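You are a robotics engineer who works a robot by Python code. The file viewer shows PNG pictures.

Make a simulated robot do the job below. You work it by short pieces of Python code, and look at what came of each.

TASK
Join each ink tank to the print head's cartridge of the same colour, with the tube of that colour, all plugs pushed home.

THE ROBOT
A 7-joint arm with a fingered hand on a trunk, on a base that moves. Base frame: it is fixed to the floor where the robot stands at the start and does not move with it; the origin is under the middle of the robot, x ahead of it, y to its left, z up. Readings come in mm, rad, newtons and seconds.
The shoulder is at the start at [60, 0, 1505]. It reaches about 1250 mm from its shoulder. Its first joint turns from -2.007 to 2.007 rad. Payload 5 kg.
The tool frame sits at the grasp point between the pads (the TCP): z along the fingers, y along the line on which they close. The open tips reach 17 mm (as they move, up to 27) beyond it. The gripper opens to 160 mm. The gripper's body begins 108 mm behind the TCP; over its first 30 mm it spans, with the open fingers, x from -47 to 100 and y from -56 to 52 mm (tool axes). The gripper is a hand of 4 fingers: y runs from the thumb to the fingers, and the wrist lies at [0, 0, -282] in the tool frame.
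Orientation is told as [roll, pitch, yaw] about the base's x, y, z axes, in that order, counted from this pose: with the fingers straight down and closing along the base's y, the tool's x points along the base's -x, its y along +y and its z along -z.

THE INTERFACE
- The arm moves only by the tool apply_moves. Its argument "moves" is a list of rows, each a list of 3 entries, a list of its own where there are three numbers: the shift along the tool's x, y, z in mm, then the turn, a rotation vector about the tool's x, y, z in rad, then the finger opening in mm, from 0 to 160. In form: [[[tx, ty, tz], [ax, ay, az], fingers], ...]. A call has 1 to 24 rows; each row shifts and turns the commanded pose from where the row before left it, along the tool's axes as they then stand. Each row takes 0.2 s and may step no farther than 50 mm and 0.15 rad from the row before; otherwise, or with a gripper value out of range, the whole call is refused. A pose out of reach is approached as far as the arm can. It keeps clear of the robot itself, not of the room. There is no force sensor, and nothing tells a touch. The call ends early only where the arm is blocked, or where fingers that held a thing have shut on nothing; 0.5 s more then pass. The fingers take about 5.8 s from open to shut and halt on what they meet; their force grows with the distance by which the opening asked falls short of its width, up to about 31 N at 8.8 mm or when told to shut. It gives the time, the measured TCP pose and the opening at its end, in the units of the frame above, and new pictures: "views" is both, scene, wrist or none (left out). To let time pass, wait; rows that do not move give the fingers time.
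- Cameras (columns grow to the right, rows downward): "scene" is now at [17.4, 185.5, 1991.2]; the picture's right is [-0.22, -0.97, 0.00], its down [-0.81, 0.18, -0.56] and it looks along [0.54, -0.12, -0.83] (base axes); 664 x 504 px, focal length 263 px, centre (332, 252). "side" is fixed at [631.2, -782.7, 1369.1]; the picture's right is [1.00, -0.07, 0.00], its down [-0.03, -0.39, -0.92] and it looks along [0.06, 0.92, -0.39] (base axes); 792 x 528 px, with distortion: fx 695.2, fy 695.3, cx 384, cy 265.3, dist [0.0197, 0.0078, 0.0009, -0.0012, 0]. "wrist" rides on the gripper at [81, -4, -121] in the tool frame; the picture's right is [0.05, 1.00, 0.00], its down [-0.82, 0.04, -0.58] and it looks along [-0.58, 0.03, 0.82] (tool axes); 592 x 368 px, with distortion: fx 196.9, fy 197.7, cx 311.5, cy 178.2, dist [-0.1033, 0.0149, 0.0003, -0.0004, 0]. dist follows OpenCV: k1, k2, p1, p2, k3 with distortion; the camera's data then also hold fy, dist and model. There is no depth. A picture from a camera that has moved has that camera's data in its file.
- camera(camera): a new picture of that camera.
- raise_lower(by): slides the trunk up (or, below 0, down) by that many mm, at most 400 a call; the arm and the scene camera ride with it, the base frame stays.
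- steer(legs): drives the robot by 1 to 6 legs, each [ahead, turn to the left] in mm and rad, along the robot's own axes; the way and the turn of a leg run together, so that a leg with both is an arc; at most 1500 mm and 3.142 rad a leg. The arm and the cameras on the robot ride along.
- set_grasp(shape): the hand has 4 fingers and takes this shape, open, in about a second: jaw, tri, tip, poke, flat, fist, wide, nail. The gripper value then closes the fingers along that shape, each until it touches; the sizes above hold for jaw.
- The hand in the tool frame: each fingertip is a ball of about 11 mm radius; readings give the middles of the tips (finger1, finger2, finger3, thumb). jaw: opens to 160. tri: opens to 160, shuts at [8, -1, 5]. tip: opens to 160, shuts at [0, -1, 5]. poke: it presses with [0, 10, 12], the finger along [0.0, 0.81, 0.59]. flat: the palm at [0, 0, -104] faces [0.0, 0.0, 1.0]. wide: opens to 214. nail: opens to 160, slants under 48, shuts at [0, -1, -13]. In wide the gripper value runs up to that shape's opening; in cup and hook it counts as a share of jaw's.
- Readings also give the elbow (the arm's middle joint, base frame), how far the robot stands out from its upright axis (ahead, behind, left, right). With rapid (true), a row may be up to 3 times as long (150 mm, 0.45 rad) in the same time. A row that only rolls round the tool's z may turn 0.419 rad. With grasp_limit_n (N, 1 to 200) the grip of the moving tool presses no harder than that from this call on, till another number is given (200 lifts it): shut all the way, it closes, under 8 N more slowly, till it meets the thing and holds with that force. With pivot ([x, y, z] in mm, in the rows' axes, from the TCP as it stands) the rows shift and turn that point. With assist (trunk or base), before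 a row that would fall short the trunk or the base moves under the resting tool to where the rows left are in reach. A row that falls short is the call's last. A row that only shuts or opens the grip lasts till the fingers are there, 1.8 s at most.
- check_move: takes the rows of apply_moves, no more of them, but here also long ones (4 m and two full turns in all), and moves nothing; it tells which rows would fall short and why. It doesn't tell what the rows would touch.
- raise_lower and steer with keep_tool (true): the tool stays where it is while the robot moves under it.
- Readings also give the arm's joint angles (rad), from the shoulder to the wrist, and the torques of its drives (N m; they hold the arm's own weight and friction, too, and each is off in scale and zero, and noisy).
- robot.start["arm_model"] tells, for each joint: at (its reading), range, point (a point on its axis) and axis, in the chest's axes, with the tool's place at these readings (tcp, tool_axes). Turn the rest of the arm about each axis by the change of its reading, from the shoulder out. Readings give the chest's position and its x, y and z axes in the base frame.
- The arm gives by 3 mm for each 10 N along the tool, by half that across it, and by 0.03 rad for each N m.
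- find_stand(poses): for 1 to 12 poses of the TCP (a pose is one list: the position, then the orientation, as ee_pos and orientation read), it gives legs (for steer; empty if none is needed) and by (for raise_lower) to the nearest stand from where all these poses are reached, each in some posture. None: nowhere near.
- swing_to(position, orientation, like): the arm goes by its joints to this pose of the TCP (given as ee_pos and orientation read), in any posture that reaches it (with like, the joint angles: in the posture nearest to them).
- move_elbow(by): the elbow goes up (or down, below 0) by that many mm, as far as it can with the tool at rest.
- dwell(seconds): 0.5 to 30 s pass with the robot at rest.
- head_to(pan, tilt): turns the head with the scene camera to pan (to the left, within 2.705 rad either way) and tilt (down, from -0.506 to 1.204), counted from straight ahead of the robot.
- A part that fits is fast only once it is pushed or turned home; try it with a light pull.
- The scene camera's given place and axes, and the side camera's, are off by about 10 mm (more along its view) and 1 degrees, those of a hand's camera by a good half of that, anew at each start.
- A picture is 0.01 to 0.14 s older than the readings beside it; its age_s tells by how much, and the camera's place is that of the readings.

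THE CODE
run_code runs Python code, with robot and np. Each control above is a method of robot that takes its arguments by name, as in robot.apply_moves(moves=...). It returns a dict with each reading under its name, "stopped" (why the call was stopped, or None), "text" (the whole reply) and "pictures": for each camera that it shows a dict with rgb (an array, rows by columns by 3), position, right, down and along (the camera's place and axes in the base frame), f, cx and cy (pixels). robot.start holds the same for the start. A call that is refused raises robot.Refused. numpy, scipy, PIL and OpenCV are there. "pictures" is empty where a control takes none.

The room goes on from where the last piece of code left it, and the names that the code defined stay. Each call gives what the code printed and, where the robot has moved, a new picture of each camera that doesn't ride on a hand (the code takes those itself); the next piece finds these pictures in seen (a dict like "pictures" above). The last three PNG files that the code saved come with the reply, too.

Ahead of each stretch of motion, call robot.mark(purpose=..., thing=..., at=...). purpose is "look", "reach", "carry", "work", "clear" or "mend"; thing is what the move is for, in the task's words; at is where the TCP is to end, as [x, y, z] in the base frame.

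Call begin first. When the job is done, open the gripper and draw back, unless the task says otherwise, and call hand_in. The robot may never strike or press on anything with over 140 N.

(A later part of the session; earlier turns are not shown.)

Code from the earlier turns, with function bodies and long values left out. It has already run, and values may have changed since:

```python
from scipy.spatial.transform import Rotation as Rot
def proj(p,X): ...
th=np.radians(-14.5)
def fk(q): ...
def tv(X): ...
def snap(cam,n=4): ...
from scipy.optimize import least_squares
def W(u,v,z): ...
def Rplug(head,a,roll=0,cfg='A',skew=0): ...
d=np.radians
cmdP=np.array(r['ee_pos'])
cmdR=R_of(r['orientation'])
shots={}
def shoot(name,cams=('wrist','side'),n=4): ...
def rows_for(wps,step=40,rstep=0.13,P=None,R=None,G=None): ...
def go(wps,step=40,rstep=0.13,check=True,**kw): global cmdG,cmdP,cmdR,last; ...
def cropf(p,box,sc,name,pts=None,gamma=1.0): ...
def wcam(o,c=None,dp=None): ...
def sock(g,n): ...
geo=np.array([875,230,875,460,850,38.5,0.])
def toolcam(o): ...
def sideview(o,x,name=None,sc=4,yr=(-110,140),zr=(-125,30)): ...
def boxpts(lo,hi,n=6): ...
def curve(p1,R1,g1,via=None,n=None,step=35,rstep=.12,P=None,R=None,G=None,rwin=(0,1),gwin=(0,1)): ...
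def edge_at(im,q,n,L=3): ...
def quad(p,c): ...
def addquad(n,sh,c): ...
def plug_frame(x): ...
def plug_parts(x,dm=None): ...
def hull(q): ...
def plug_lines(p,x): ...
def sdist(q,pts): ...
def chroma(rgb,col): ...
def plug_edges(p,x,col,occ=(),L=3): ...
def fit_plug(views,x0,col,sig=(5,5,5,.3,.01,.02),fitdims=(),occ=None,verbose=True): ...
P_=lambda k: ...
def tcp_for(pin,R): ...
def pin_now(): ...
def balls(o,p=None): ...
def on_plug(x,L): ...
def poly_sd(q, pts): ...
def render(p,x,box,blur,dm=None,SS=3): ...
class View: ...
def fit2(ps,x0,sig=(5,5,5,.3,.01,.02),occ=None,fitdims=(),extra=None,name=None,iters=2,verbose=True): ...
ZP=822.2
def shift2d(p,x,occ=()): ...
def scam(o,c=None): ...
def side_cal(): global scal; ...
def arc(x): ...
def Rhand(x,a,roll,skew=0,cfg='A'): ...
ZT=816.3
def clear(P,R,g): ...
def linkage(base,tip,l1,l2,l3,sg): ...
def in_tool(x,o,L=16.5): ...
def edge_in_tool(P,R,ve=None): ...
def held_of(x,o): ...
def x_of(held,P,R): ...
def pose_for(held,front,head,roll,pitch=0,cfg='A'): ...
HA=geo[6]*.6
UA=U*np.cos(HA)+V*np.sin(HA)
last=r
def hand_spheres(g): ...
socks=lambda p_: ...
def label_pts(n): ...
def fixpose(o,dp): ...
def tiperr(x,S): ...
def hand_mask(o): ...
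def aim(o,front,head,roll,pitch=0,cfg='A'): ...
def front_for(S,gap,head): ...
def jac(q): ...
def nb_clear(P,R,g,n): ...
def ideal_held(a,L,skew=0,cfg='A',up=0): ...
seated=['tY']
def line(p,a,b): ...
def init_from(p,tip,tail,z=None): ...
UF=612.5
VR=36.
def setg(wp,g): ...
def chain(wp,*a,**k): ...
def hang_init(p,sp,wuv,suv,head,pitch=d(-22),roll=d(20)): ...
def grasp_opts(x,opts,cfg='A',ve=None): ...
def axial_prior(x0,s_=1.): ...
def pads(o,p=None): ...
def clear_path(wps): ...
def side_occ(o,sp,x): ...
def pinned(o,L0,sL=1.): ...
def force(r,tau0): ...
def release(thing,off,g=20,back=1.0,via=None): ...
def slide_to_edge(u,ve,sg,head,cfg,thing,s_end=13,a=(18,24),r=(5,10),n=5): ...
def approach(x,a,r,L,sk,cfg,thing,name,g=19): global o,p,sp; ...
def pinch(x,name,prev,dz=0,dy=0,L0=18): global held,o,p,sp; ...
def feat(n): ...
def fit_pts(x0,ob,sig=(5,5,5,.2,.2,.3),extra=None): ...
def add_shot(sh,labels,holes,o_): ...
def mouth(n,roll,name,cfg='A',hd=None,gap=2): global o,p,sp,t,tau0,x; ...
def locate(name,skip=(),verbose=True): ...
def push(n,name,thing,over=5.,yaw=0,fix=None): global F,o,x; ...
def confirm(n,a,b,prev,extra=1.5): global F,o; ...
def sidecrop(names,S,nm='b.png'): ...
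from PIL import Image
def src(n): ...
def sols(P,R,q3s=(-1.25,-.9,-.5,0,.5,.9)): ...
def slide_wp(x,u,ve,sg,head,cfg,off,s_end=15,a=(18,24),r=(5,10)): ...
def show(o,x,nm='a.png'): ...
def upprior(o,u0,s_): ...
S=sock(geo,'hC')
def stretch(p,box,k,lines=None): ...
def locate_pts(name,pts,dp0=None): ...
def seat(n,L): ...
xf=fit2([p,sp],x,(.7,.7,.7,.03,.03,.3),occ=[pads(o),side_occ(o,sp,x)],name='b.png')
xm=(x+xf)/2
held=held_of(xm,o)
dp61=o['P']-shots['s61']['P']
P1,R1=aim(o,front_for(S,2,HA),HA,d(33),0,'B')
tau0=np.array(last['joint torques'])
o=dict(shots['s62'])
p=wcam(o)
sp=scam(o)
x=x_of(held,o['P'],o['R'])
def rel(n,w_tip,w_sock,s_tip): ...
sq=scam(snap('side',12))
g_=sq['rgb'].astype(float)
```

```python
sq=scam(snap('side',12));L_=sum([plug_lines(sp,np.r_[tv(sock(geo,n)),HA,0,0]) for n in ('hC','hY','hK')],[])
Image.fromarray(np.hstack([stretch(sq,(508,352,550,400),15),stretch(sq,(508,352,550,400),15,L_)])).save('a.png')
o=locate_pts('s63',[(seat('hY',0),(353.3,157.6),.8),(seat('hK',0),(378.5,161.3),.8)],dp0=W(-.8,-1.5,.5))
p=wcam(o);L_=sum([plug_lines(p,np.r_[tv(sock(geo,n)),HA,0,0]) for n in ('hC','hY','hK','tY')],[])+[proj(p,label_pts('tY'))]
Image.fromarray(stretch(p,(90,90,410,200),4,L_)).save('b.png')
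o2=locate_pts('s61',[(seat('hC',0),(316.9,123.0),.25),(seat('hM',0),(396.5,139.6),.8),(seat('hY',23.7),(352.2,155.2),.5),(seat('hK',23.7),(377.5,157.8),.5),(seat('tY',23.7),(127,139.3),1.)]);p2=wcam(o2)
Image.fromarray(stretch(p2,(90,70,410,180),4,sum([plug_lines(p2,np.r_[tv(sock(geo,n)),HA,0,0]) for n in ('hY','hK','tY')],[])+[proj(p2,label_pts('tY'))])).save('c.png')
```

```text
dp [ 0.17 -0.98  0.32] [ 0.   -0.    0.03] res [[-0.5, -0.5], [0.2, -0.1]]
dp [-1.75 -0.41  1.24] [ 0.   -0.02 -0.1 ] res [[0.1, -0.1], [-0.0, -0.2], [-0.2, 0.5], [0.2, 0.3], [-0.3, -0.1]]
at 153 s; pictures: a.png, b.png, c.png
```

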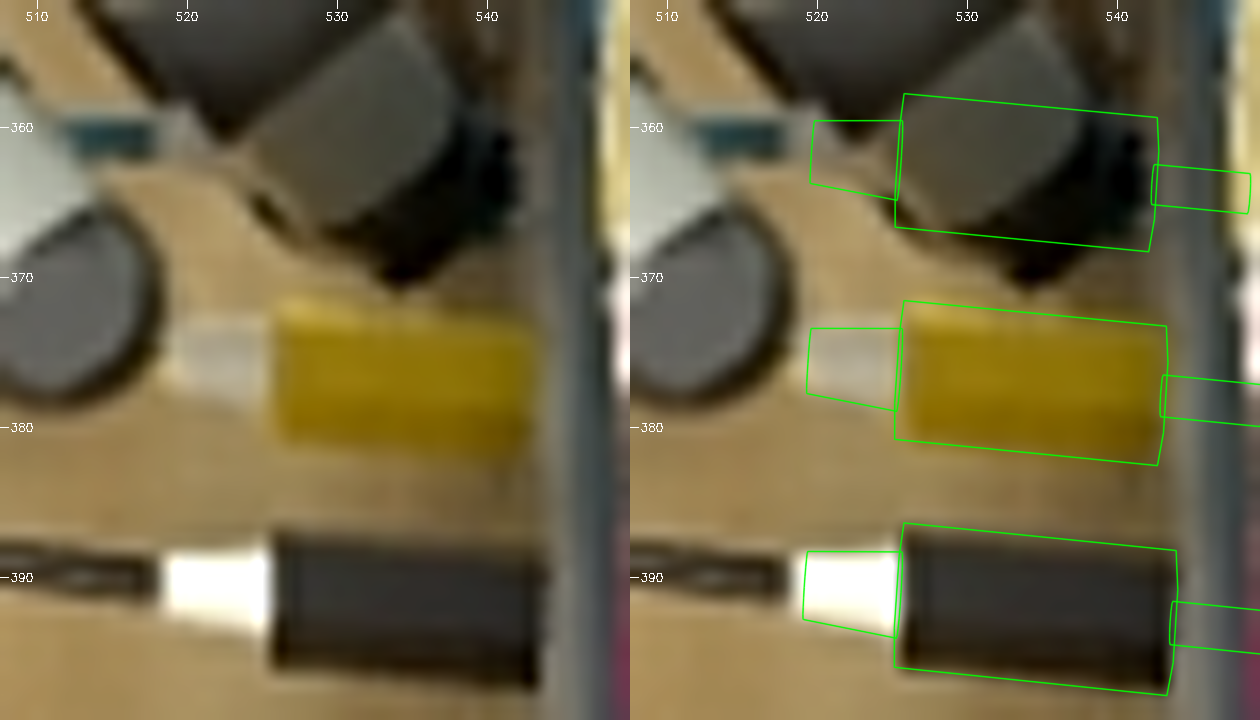

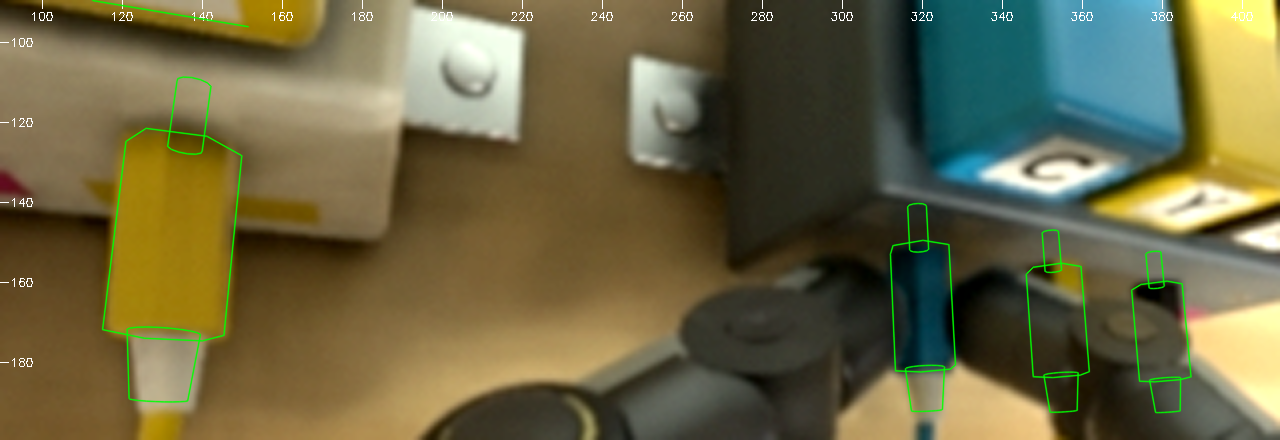

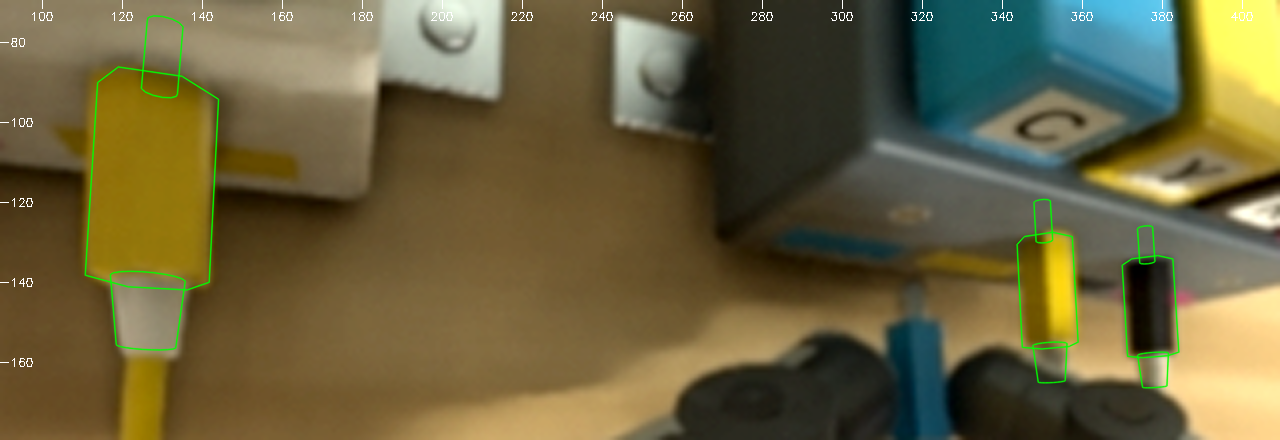

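```python
upd=W(0,np.sin(d(33)),np.cos(d(33)))
Pa=cmdP-UA*6.3;Pb=Pa-UA*4.2-upd*2.
Rb=Rot.from_rotvec(upd*d(1)).as_matrix()@cmdR
robot.mark(purpose='work',thing='cyan tube, plug into the cyan cartridge',at=[float(v) for v in Pb+UA*1])
wp=[(Pa,None,0),(Pa,None,17),(Pb,Rb,17),(Pb,None,0)];clear_path(wp);go(wp);F=force(last,tau0)
o=shoot('s64');Image.fromarray(stretch(wcam(o),(280,125,400,200),10)).save('c.png')
sq=scam(snap('side',8));L_=sum([plug_lines(sp,np.r_[tv(sock(geo,n)),HA,0,0]) for n in ('hC','hY','hK')],[])
Image.fromarray(np.hstack([stretch(sq,(508,352,550,400),15),stretch(sq,(508,352,550,400),15,L_)])).save('a.png')
```

```text
{'tanks': (29.0, 'cam', '1/4'), 'head': (3.3, 'thumb2', '2/4'), 'carts': (10.8, 'idle+', '4/4'), 'table': (15.0, 'thumb2', '3/4'), 'tY': (25.2, 'knuckle', '2/4'), 'hY': (6.2, 'fing2', '3/4'), 'hK': (23.1, 'idle-', '4/4')}
t 154.9 stop None uvz [849.1 289.8 857.2] err [ 3.   0.5 -0.7] roterr(deg uvz) [ 0.03 -0.04  0.04] g 13.9 
  q [-1.3, 1.487, -1.323, 1.953, 1.225, 0.386, 1.276] tips [-0.6, 13.0, 4.9] [0.0, -17.0, 2.3] tau [-2.54, -34.12, -20.44, -0.03, -0.38, -0.67, 0.03]
force on world uvz [-1.9  0.7 -2. ]
at 155 s; pictures: scene, side, c.png, a.png
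```

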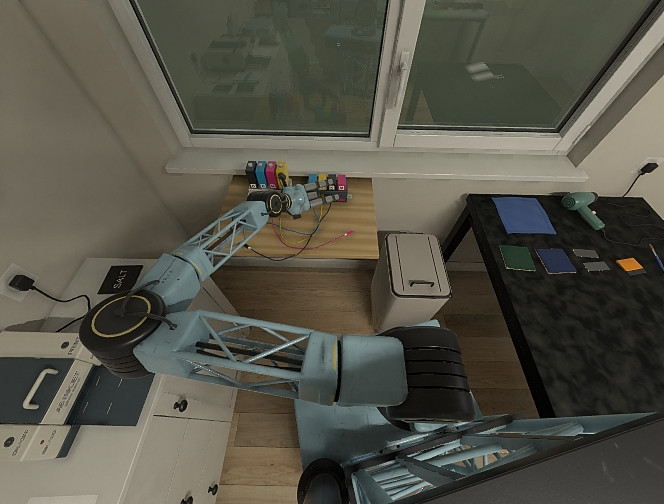

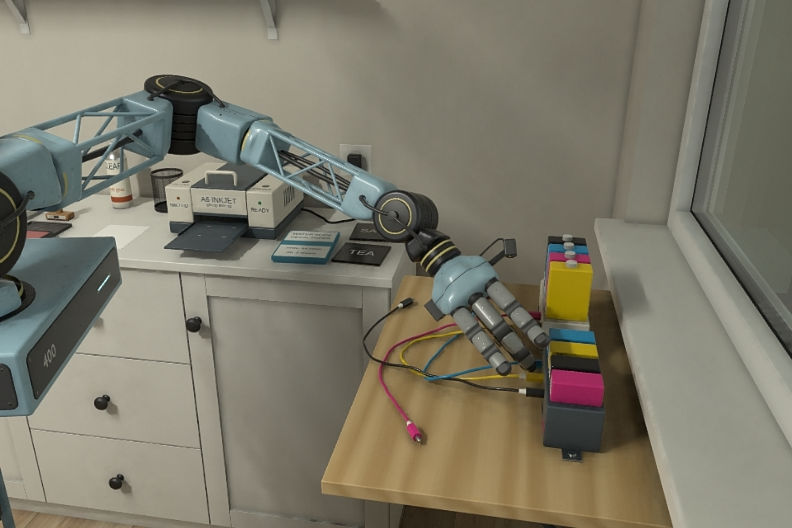

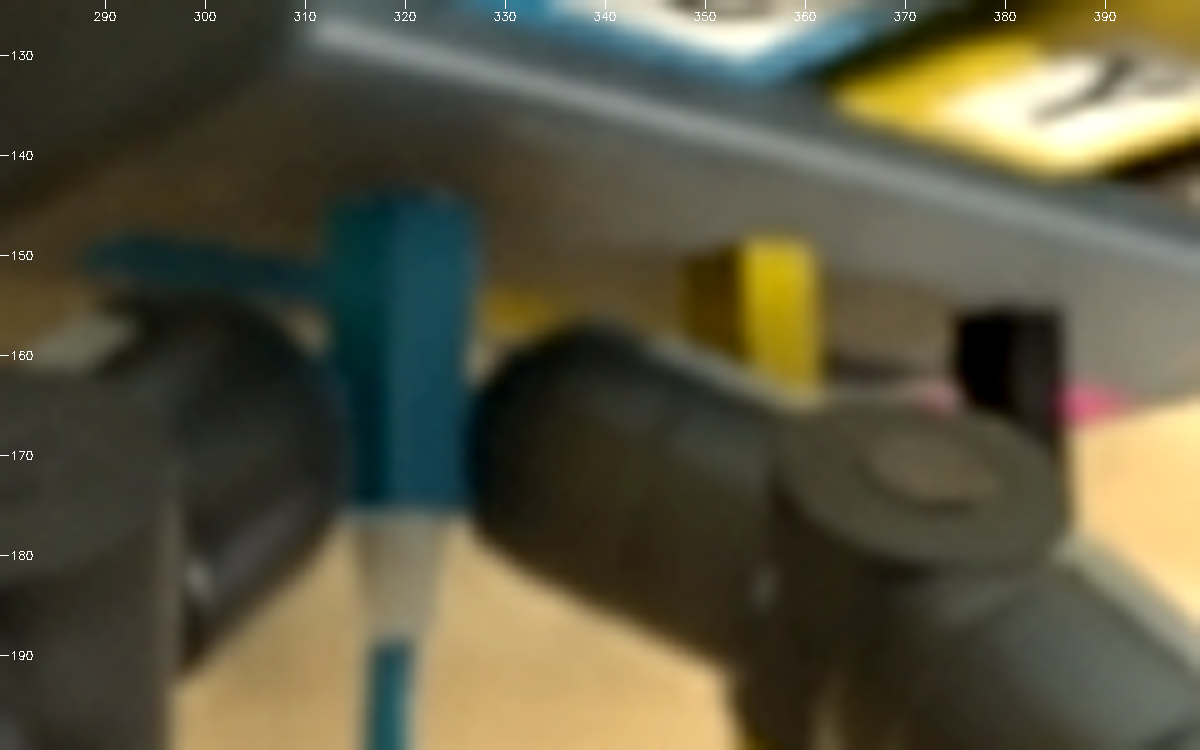

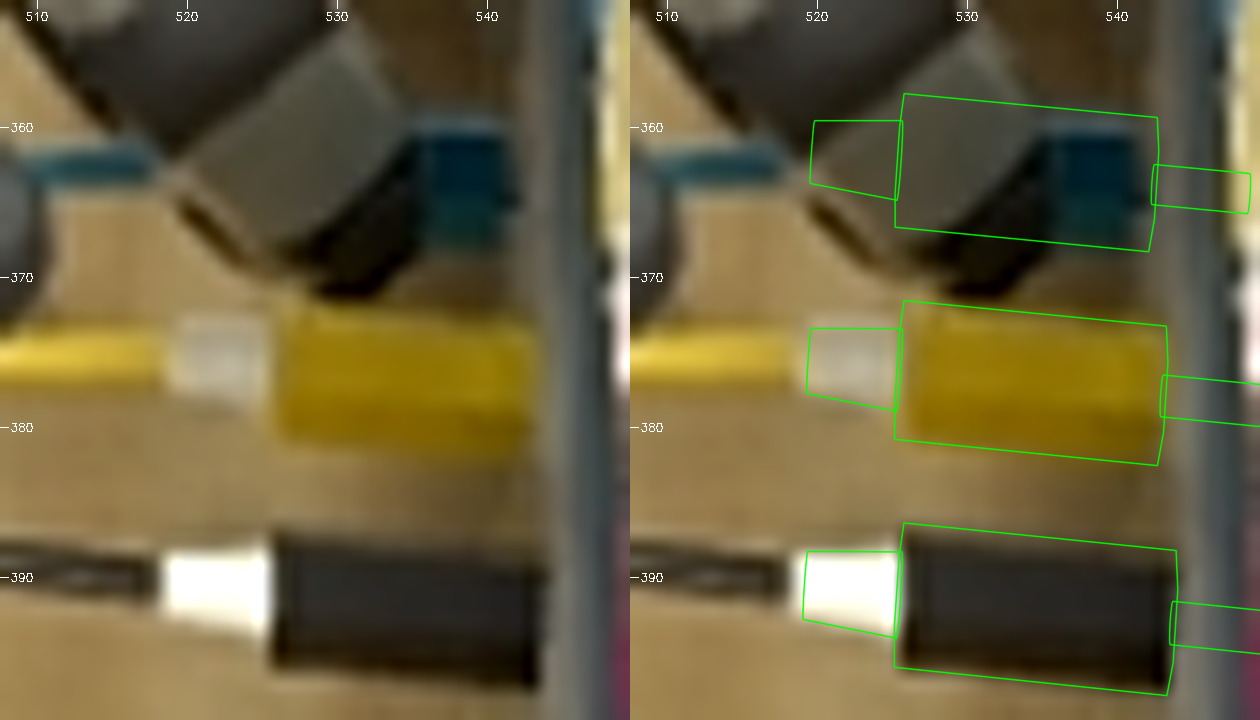

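```python
Pa=cmdP+cmdR[:,1]*.7+upd*.9+UA*1.
go([(Pa,None,0),(Pa+UA*6.8,None,0,2.4)]);F=force(last,tau0)
def chk_seat(name,ns,box,wbox=(280,125,400,200)):
    global o
    o=shoot(name);Image.fromarray(stretch(wcam(o),wbox,10)).save('c.png')
    sq=scam(snap('side',8));L_=sum([plug_lines(sq,np.r_[tv(sock(geo,n)),HA,0,0]) for n in ns],[])
    Image.fromarray(np.hstack([stretch(sq,box,15),stretch(sq,box,15,L_)])).save('a.png')
chk_seat('s65',('hC','hY','hK'),(508,352,550,400))
```

```text
t 156.2 stop None uvz [850.2 290.1 857.2] err [-3.6  1.  -1.8] roterr(deg uvz) [0.08 0.17 0.03] g 12.6 
  q [-1.292, 1.485, -1.325, 1.946, 1.22, 0.393, 1.278] tips [0.1, 12.8, 5.4] [0.6, -16.0, 2.3] tau [2.28, -35.04, -24.58, -3.22, -0.06, -3.8, 0.04]
force on world uvz [13.8 -0.5 -1.4]
at 156 s; pictures: scene, side, c.png, a.png
```

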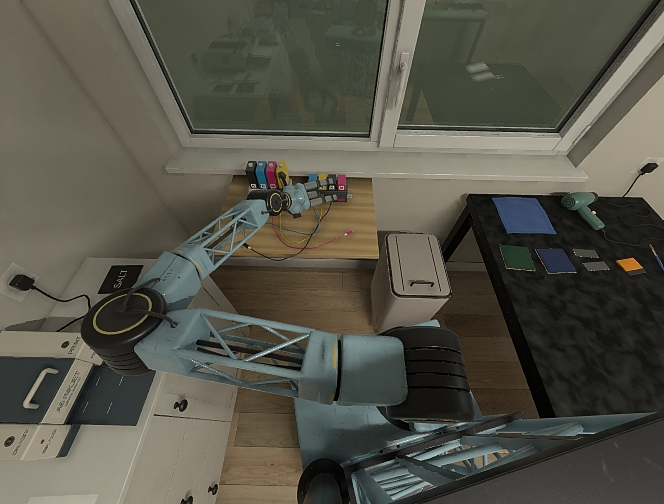

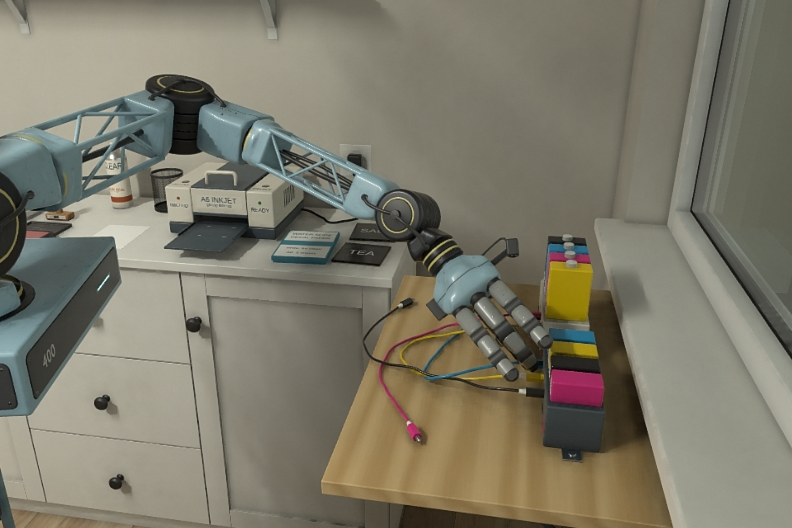

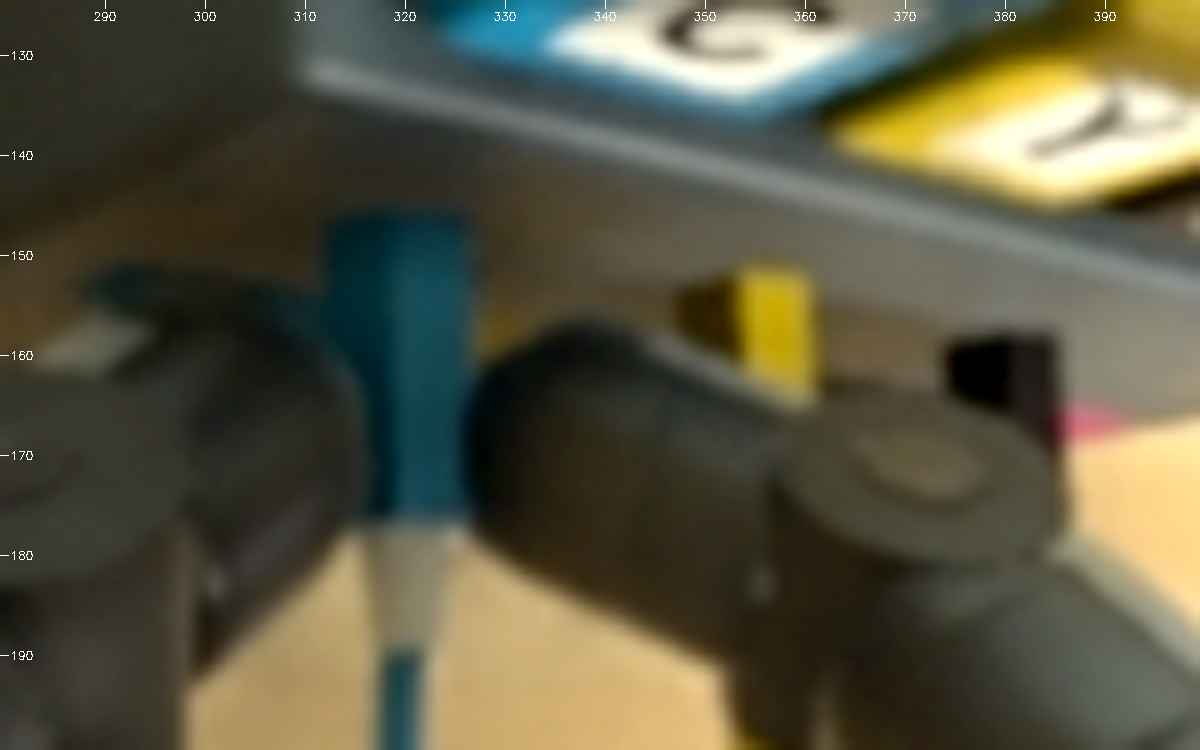

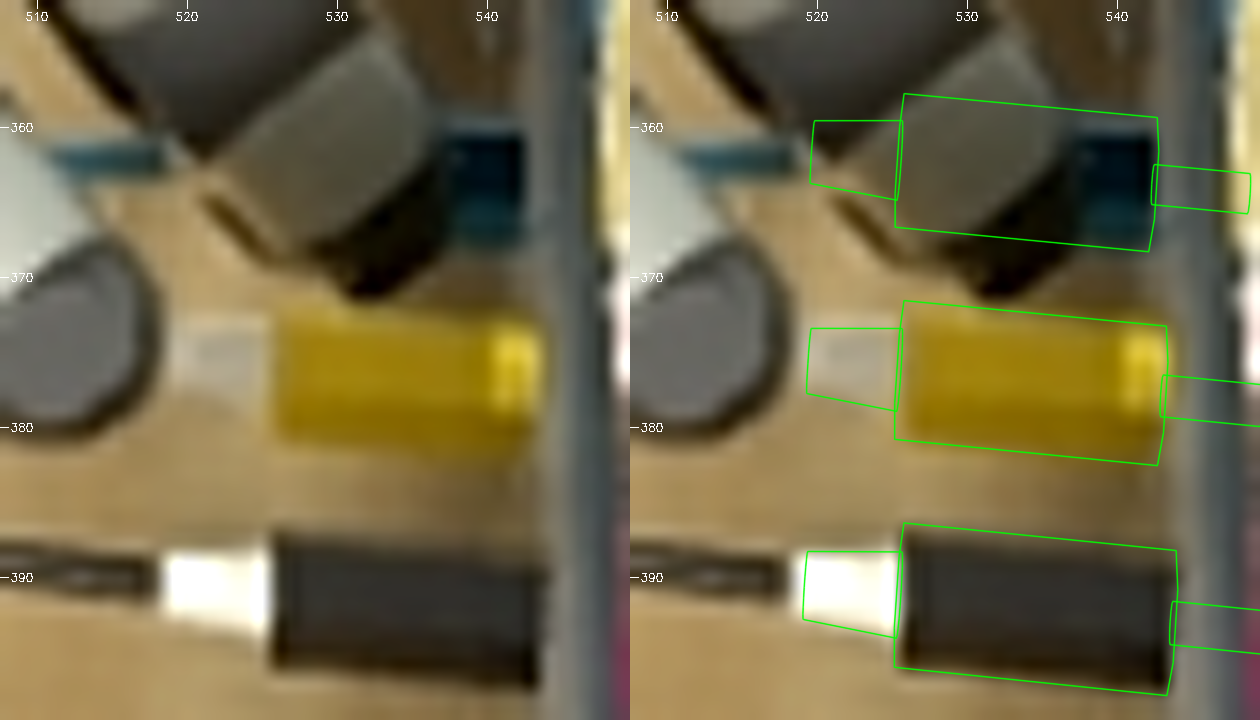

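```python
go([(cmdP-UA*7.3,None,0,3)]);F=force(last,tau0)
chk_seat('s66',('hC','hY','hK'),(508,352,550,400))
sp=scam(o);cropf(sp,(385,400,445,455),16,'b.png',None,.8);
```

```text
t 157.3 stop None uvz [849.8 290.6 858.5] err [ 3.2  1.4 -0.5] roterr(deg uvz) [ 0.13 -0.05 -0.  ] g 12.2 
  q [-1.3, 1.497, -1.332, 1.953, 1.246, 0.396, 1.262] tips [0.2, 13.3, 5.4] [-0.1, -16.4, 2.8] tau [-1.43, -34.2, -20.51, 1.24, -0.41, -0.88, 0.08]
force on world uvz [-1.1 -0.9 -1.9]
at 157 s; pictures: scene, side, c.png, a.png, b.png
```

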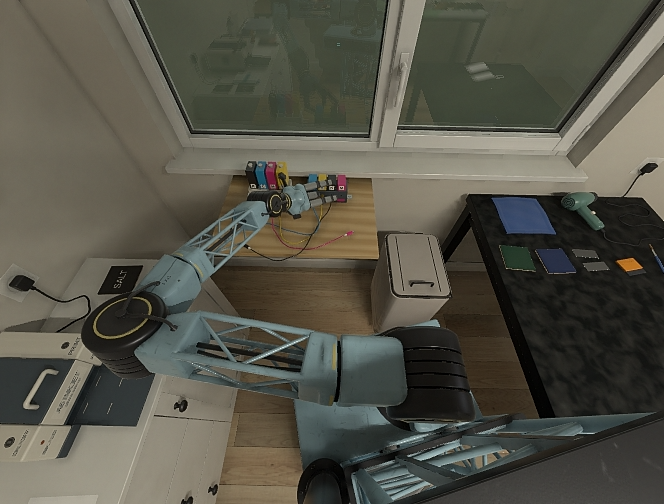

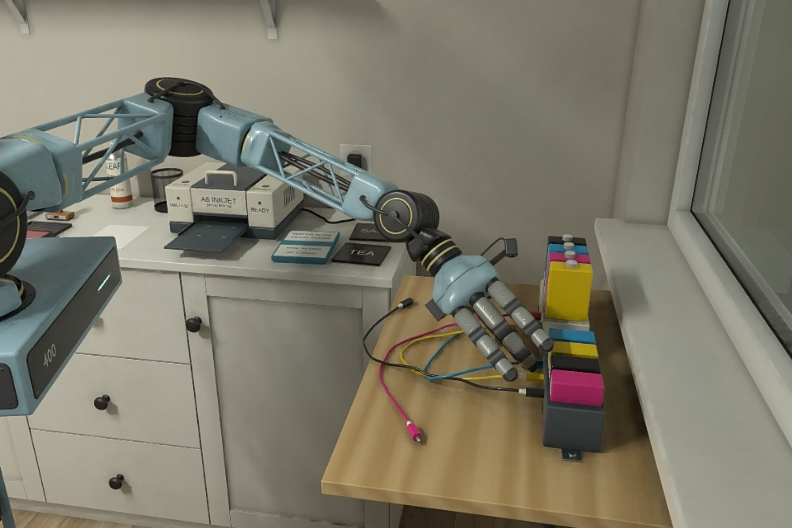

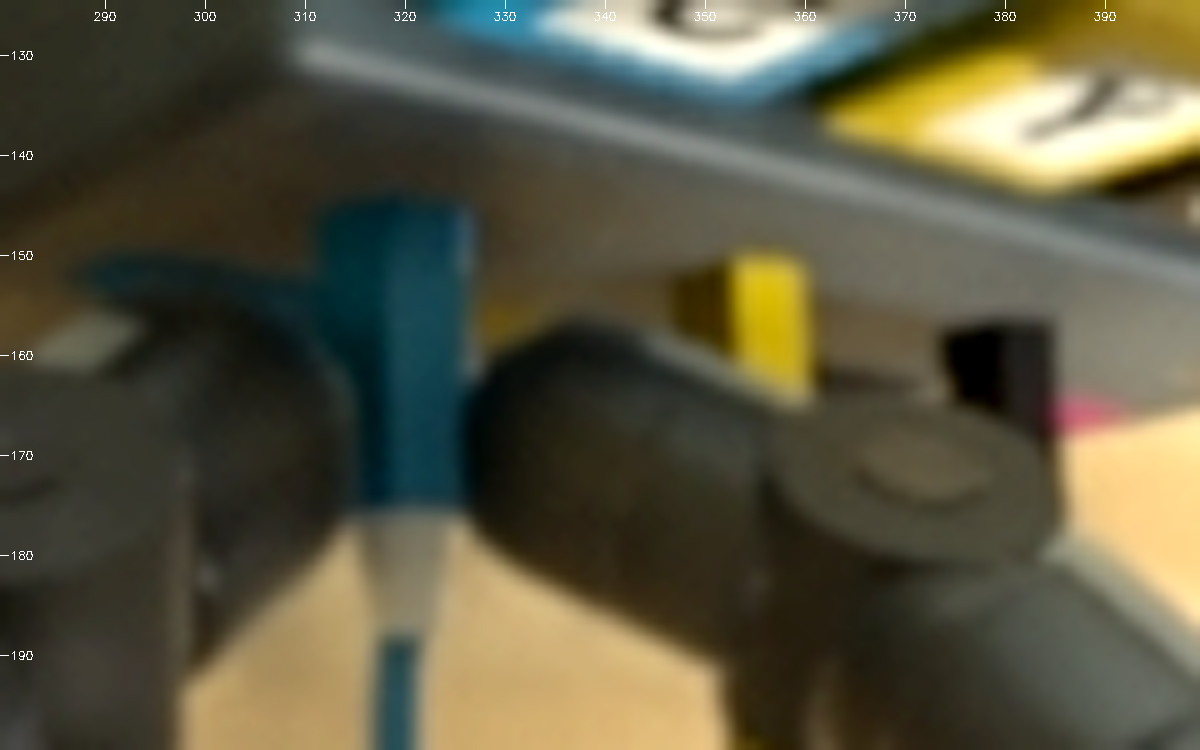

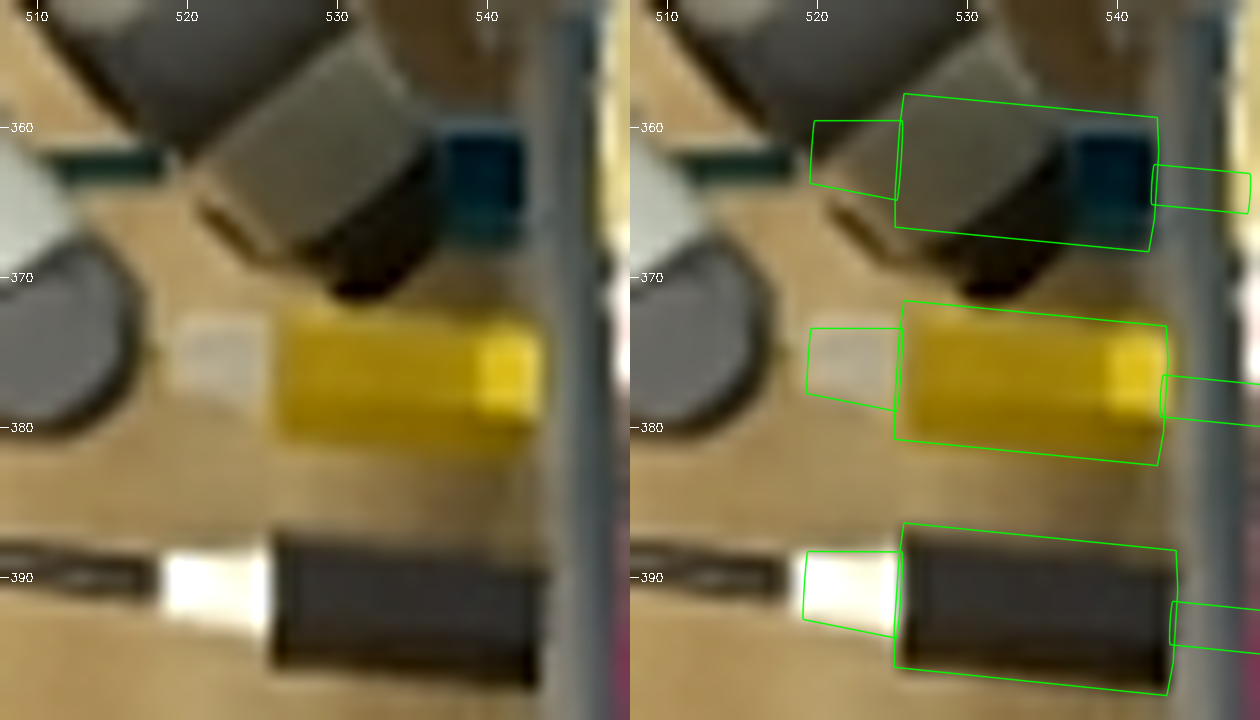

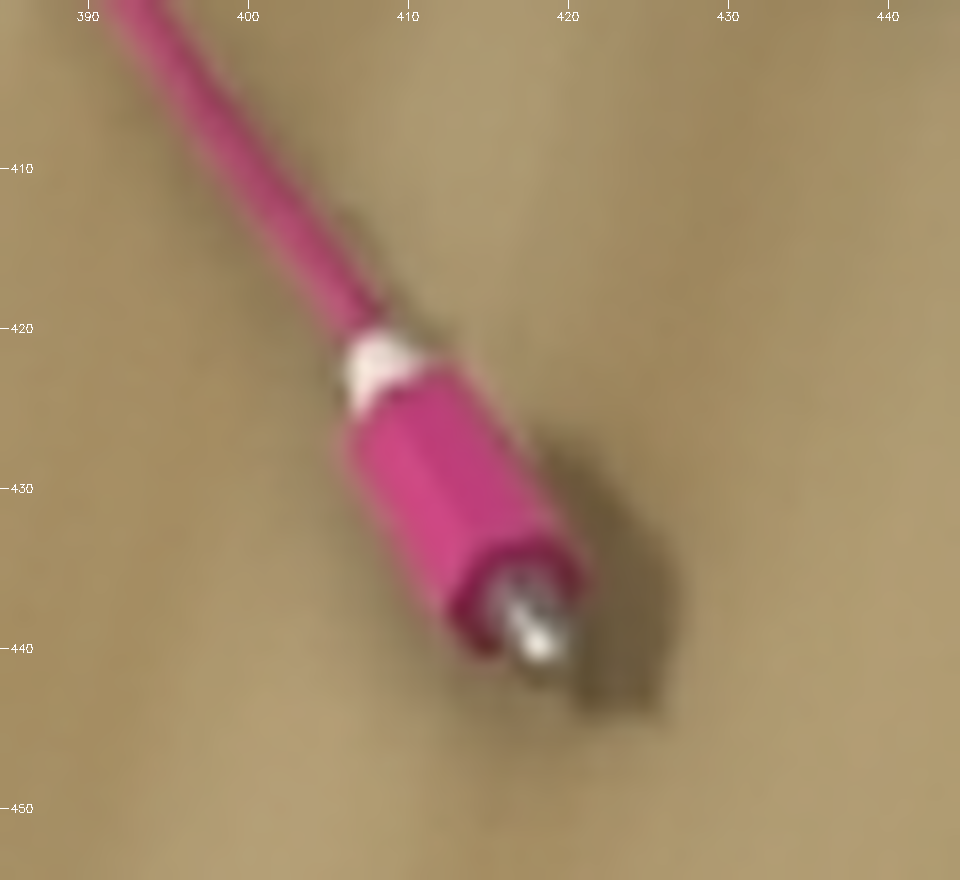

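```python
go([(cmdP-UA*1.3,None,0,3)]);F=force(last,tau0)
chk_seat('s67',('hC','hY','hK'),(508,352,550,400))
cropf(wcam(o),(0,0,592,368),2,'b.png',None,.7);
```

```text
t 157.7 stop None uvz [849.8 290.3 858.3] err [ 4.5  1.1 -0.7] roterr(deg uvz) [ 0.1  -0.19  0.04] g 12.1 
  q [-1.3, 1.496, -1.33, 1.953, 1.248, 0.393, 1.26] tips [-0.2, 12.4, 5.3] [0.1, -17.1, 2.0] tau [-1.45, -34.55, -19.56, 1.77, -0.54, -0.28, 0.02]
force on world uvz [-3.5 -1.1 -2.4]
at 158 s; pictures: scene, side, c.png, a.png, b.png
```

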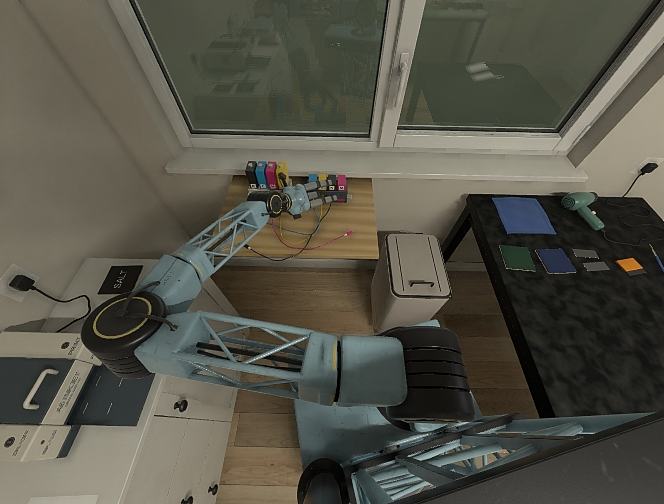

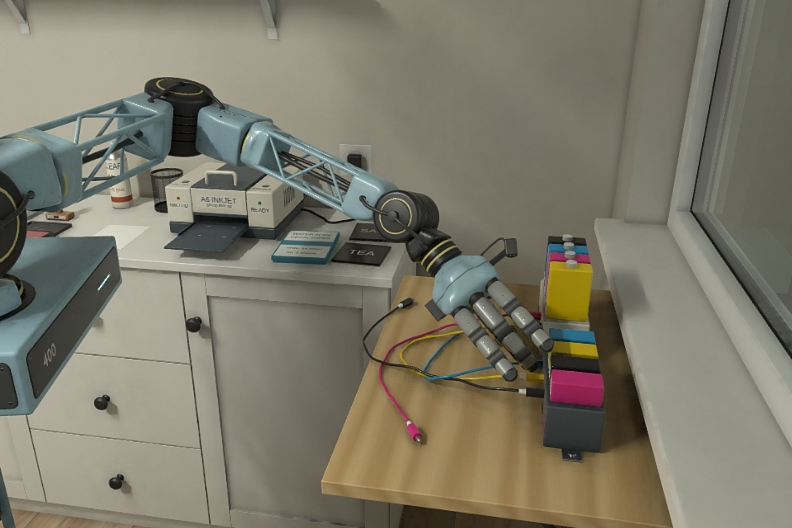

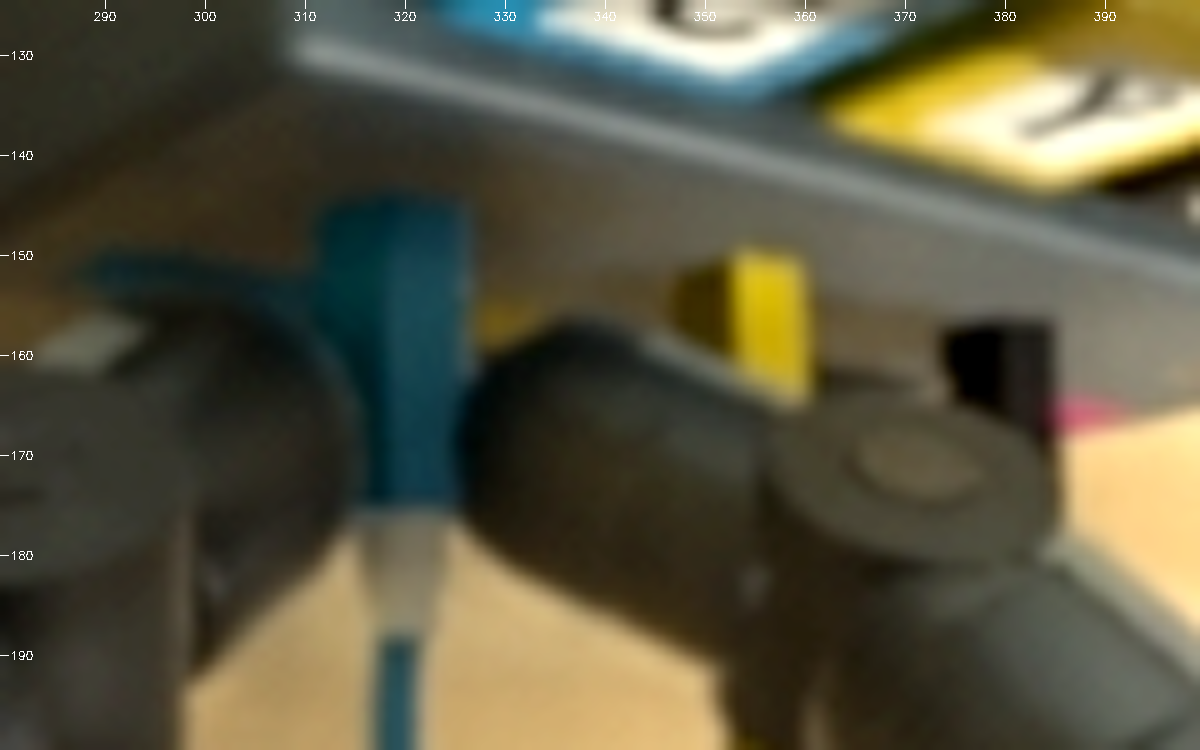

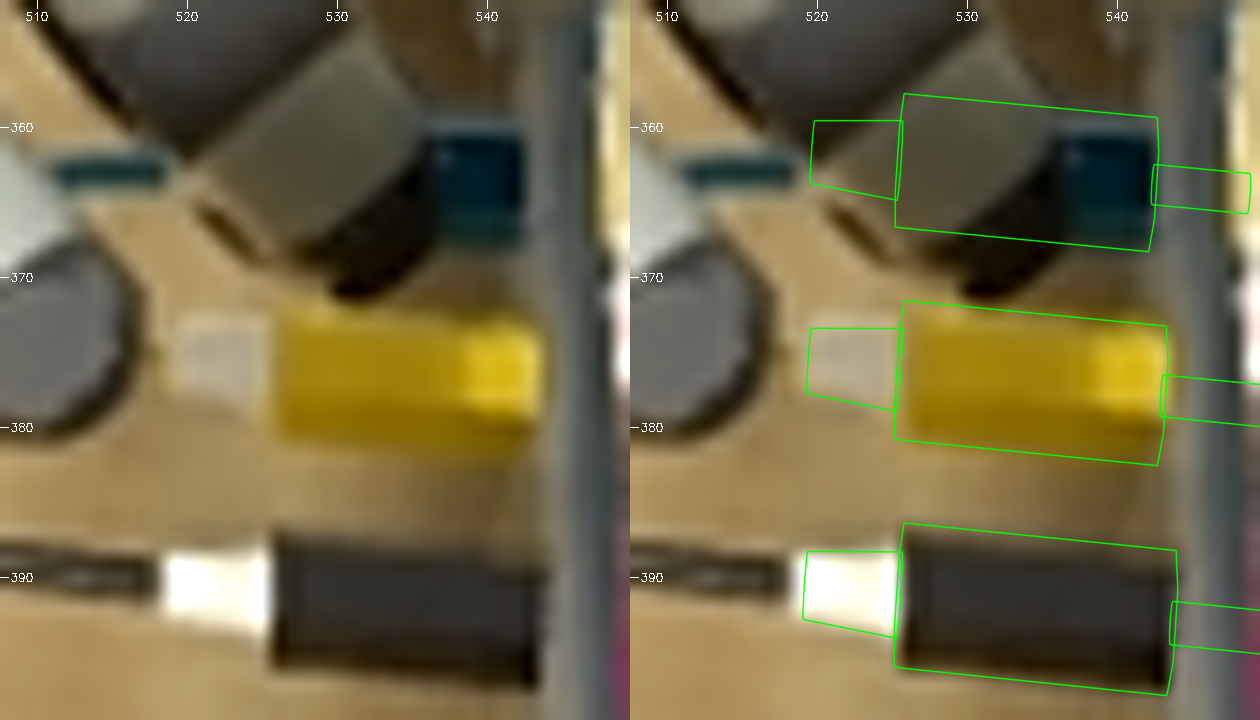

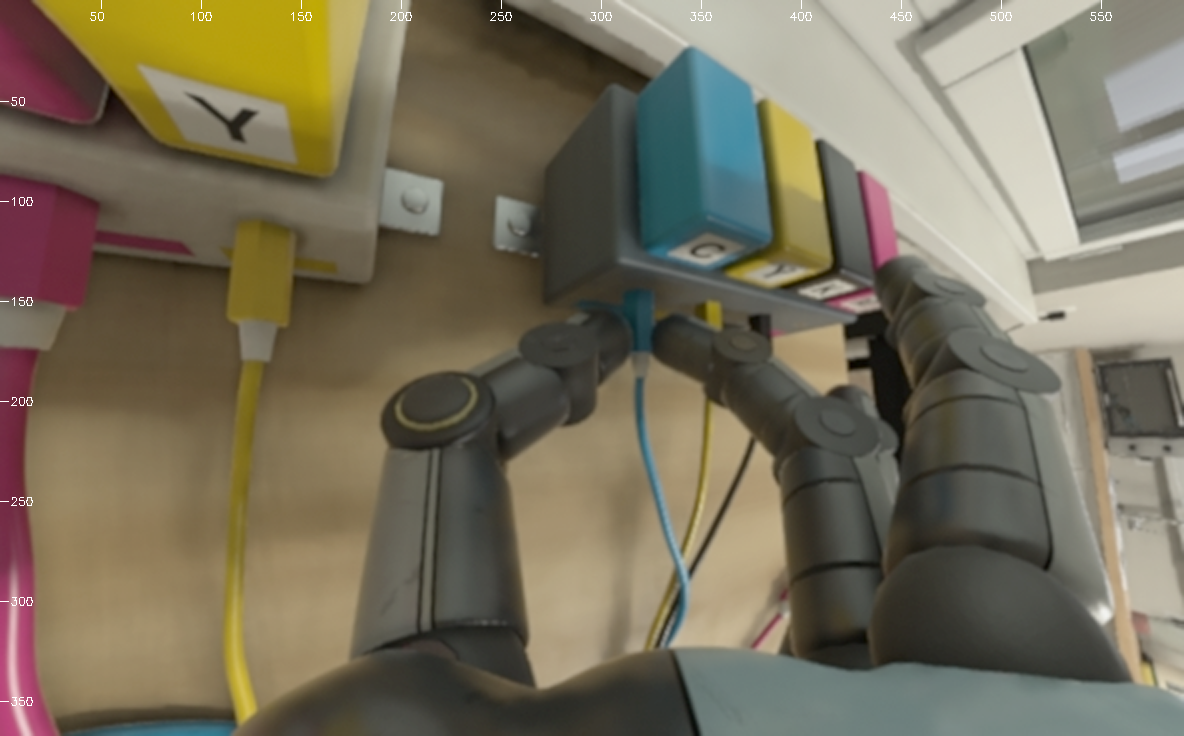

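```python
seated.append('hC')
sc_=snap('scene',12)
ref=[proj(sc_,seat('tY',12)),proj(sc_,seat('hK',12)),proj(sc_,W(UF,VR,ZT)),proj(sc_,W(765,520,ZP))] if 'UF' in globals() else [proj(sc_,W(612.5,VR,ZT)),proj(sc_,W(765,520,ZP))]
print(ref)
cropf(sc_,(215,190,385,270),7,'a.png',ref,.9);cropf(sc_,(230,200,290,240),20,'b.png',None,.9)
sq=scam(snap('side',8));cropf(sq,(440,280,520,345),14,'c.png',None,.8);
```

```text
[array([289.752, 193.44 ]), array([337.856, 194.563]), array([385.892, 252.496]), array([258.408, 216.334])]
at 158 s; pictures: a.png, b.png, c.png
```

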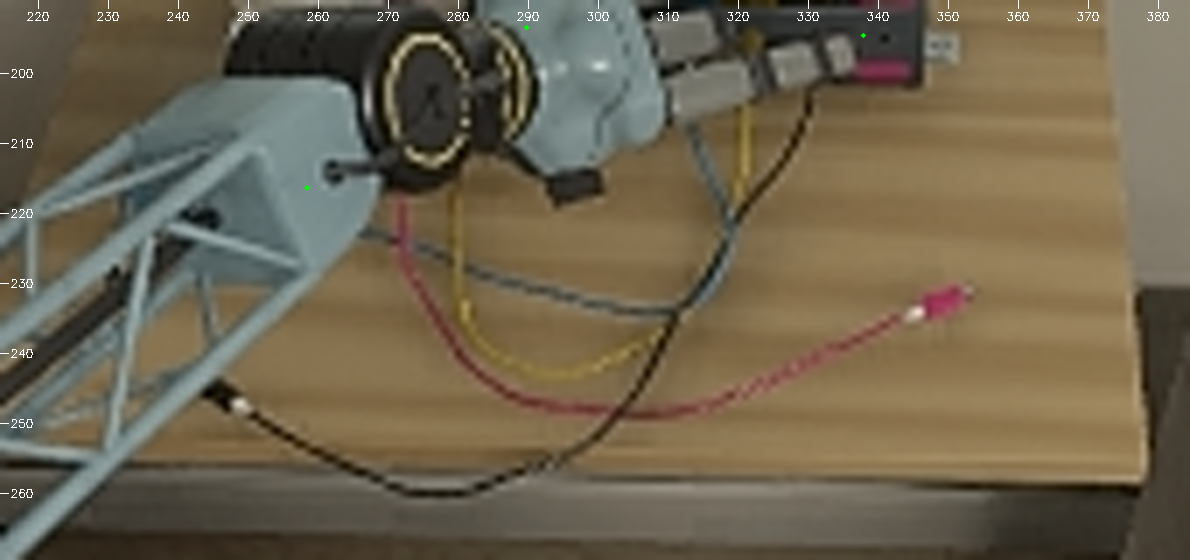

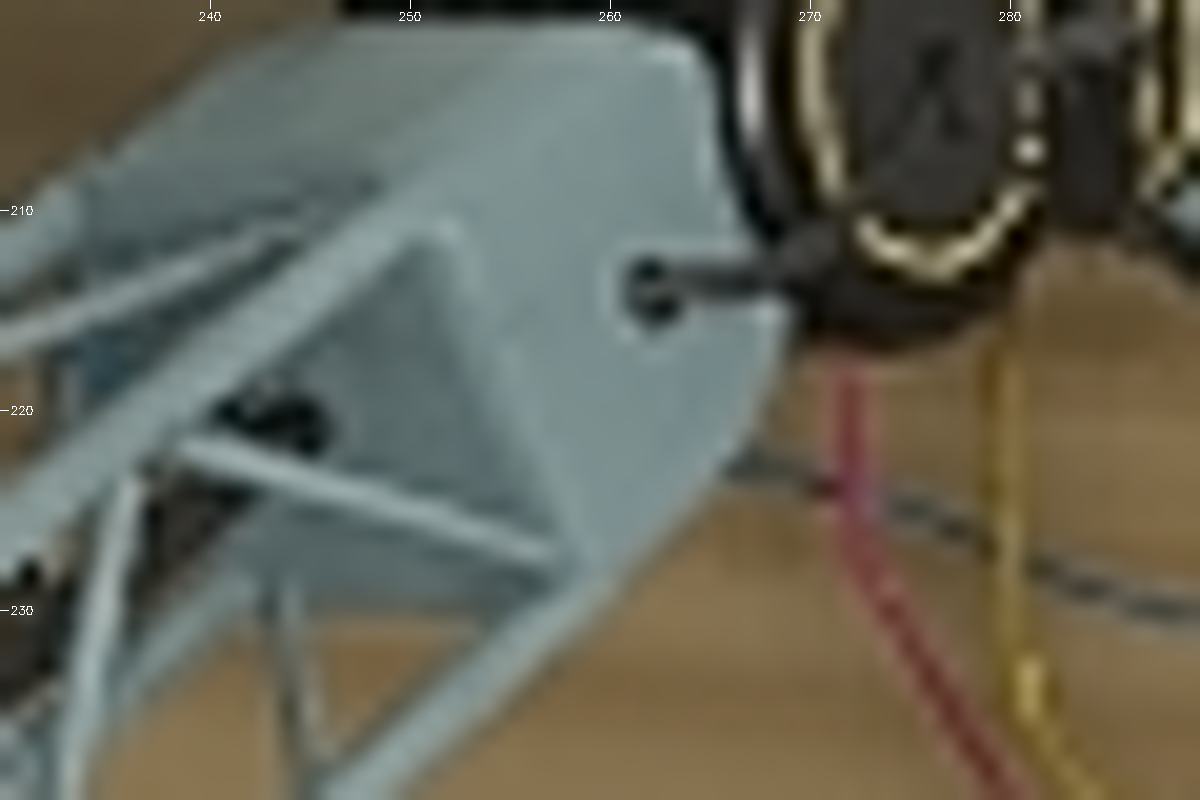

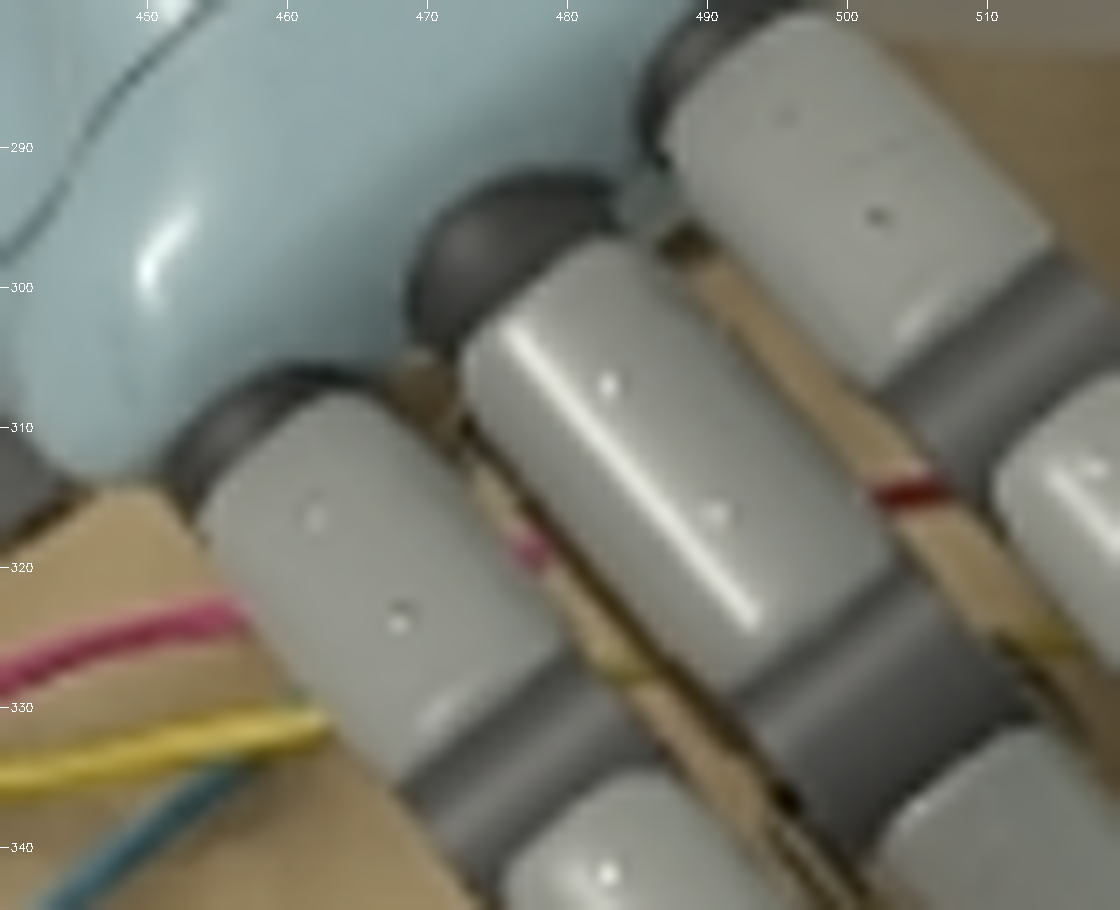

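```python
P0=cmdP+UA*1.4
w0=[(P0,cmdR,0)]+chain([(P0,cmdR,19)],P0+W(-36,20,46),cmdR,19,via=[P0+W(-9,11,20)],step=20)
R1=Rplug(th+d(98),d(14),d(4),'B');Pst=tcp_for(W(738,548,872),R1)
w1=setg(curve(Pst,R1,14,via=[W(745,335,945),W(705,500,925),W(725,548,900)],rwin=(0.1,.97),step=38,P=w0[-1][0],R=w0[-1][1]),14)
clear_path(w0);clear_path(w0+w1)
rows,_=rows_for([w0[-1]]+w1,step=500,rstep=3);print(len(rows),robot.check_move(moves=rows)['text'])
```

```text
{'head': (7.3, 'thumb2', '2/12'), 'carts': (11.5, 'idle+', '1/12'), 'table': (15.6, 'thumb2', '2/12'), 'tY': (23.2, 'knuckle', '5/12'), 'hY': (6.1, 'fing2', '2/12'), 'hK': (24.2, 'idle-', '1/12'), 'hC': (-3.2, 'thumb2', '1/12')}
{'tankholder': (6.4, 'idle-', '68/68'), 'tanks': (2.7, 'idle-', '68/68'), 'head': (7.3, 'thumb2', '2/68'), 'carts': (11.5, 'idle+', '1/68'), 'table': (15.6, 'thumb2', '2/68'), 'tY': (23.2, 'knuckle', '5/68'), 'hY': (6.1, 'fing2', '2/68'), 'hK': (24.2, 'idle-', '1/68'), 'hC': (-3.2, 'thumb2', '1/68')}
22 every row is in reach
fingertips at the last pose, as now bent (base frame): [[949.0, 364.0, 885.0], [866.0, 344.0, 873.0], [944.0, 306.0, 871.0], [837.0, 347.0, 873.0]]
at 158 s; pictures: scene, side
```

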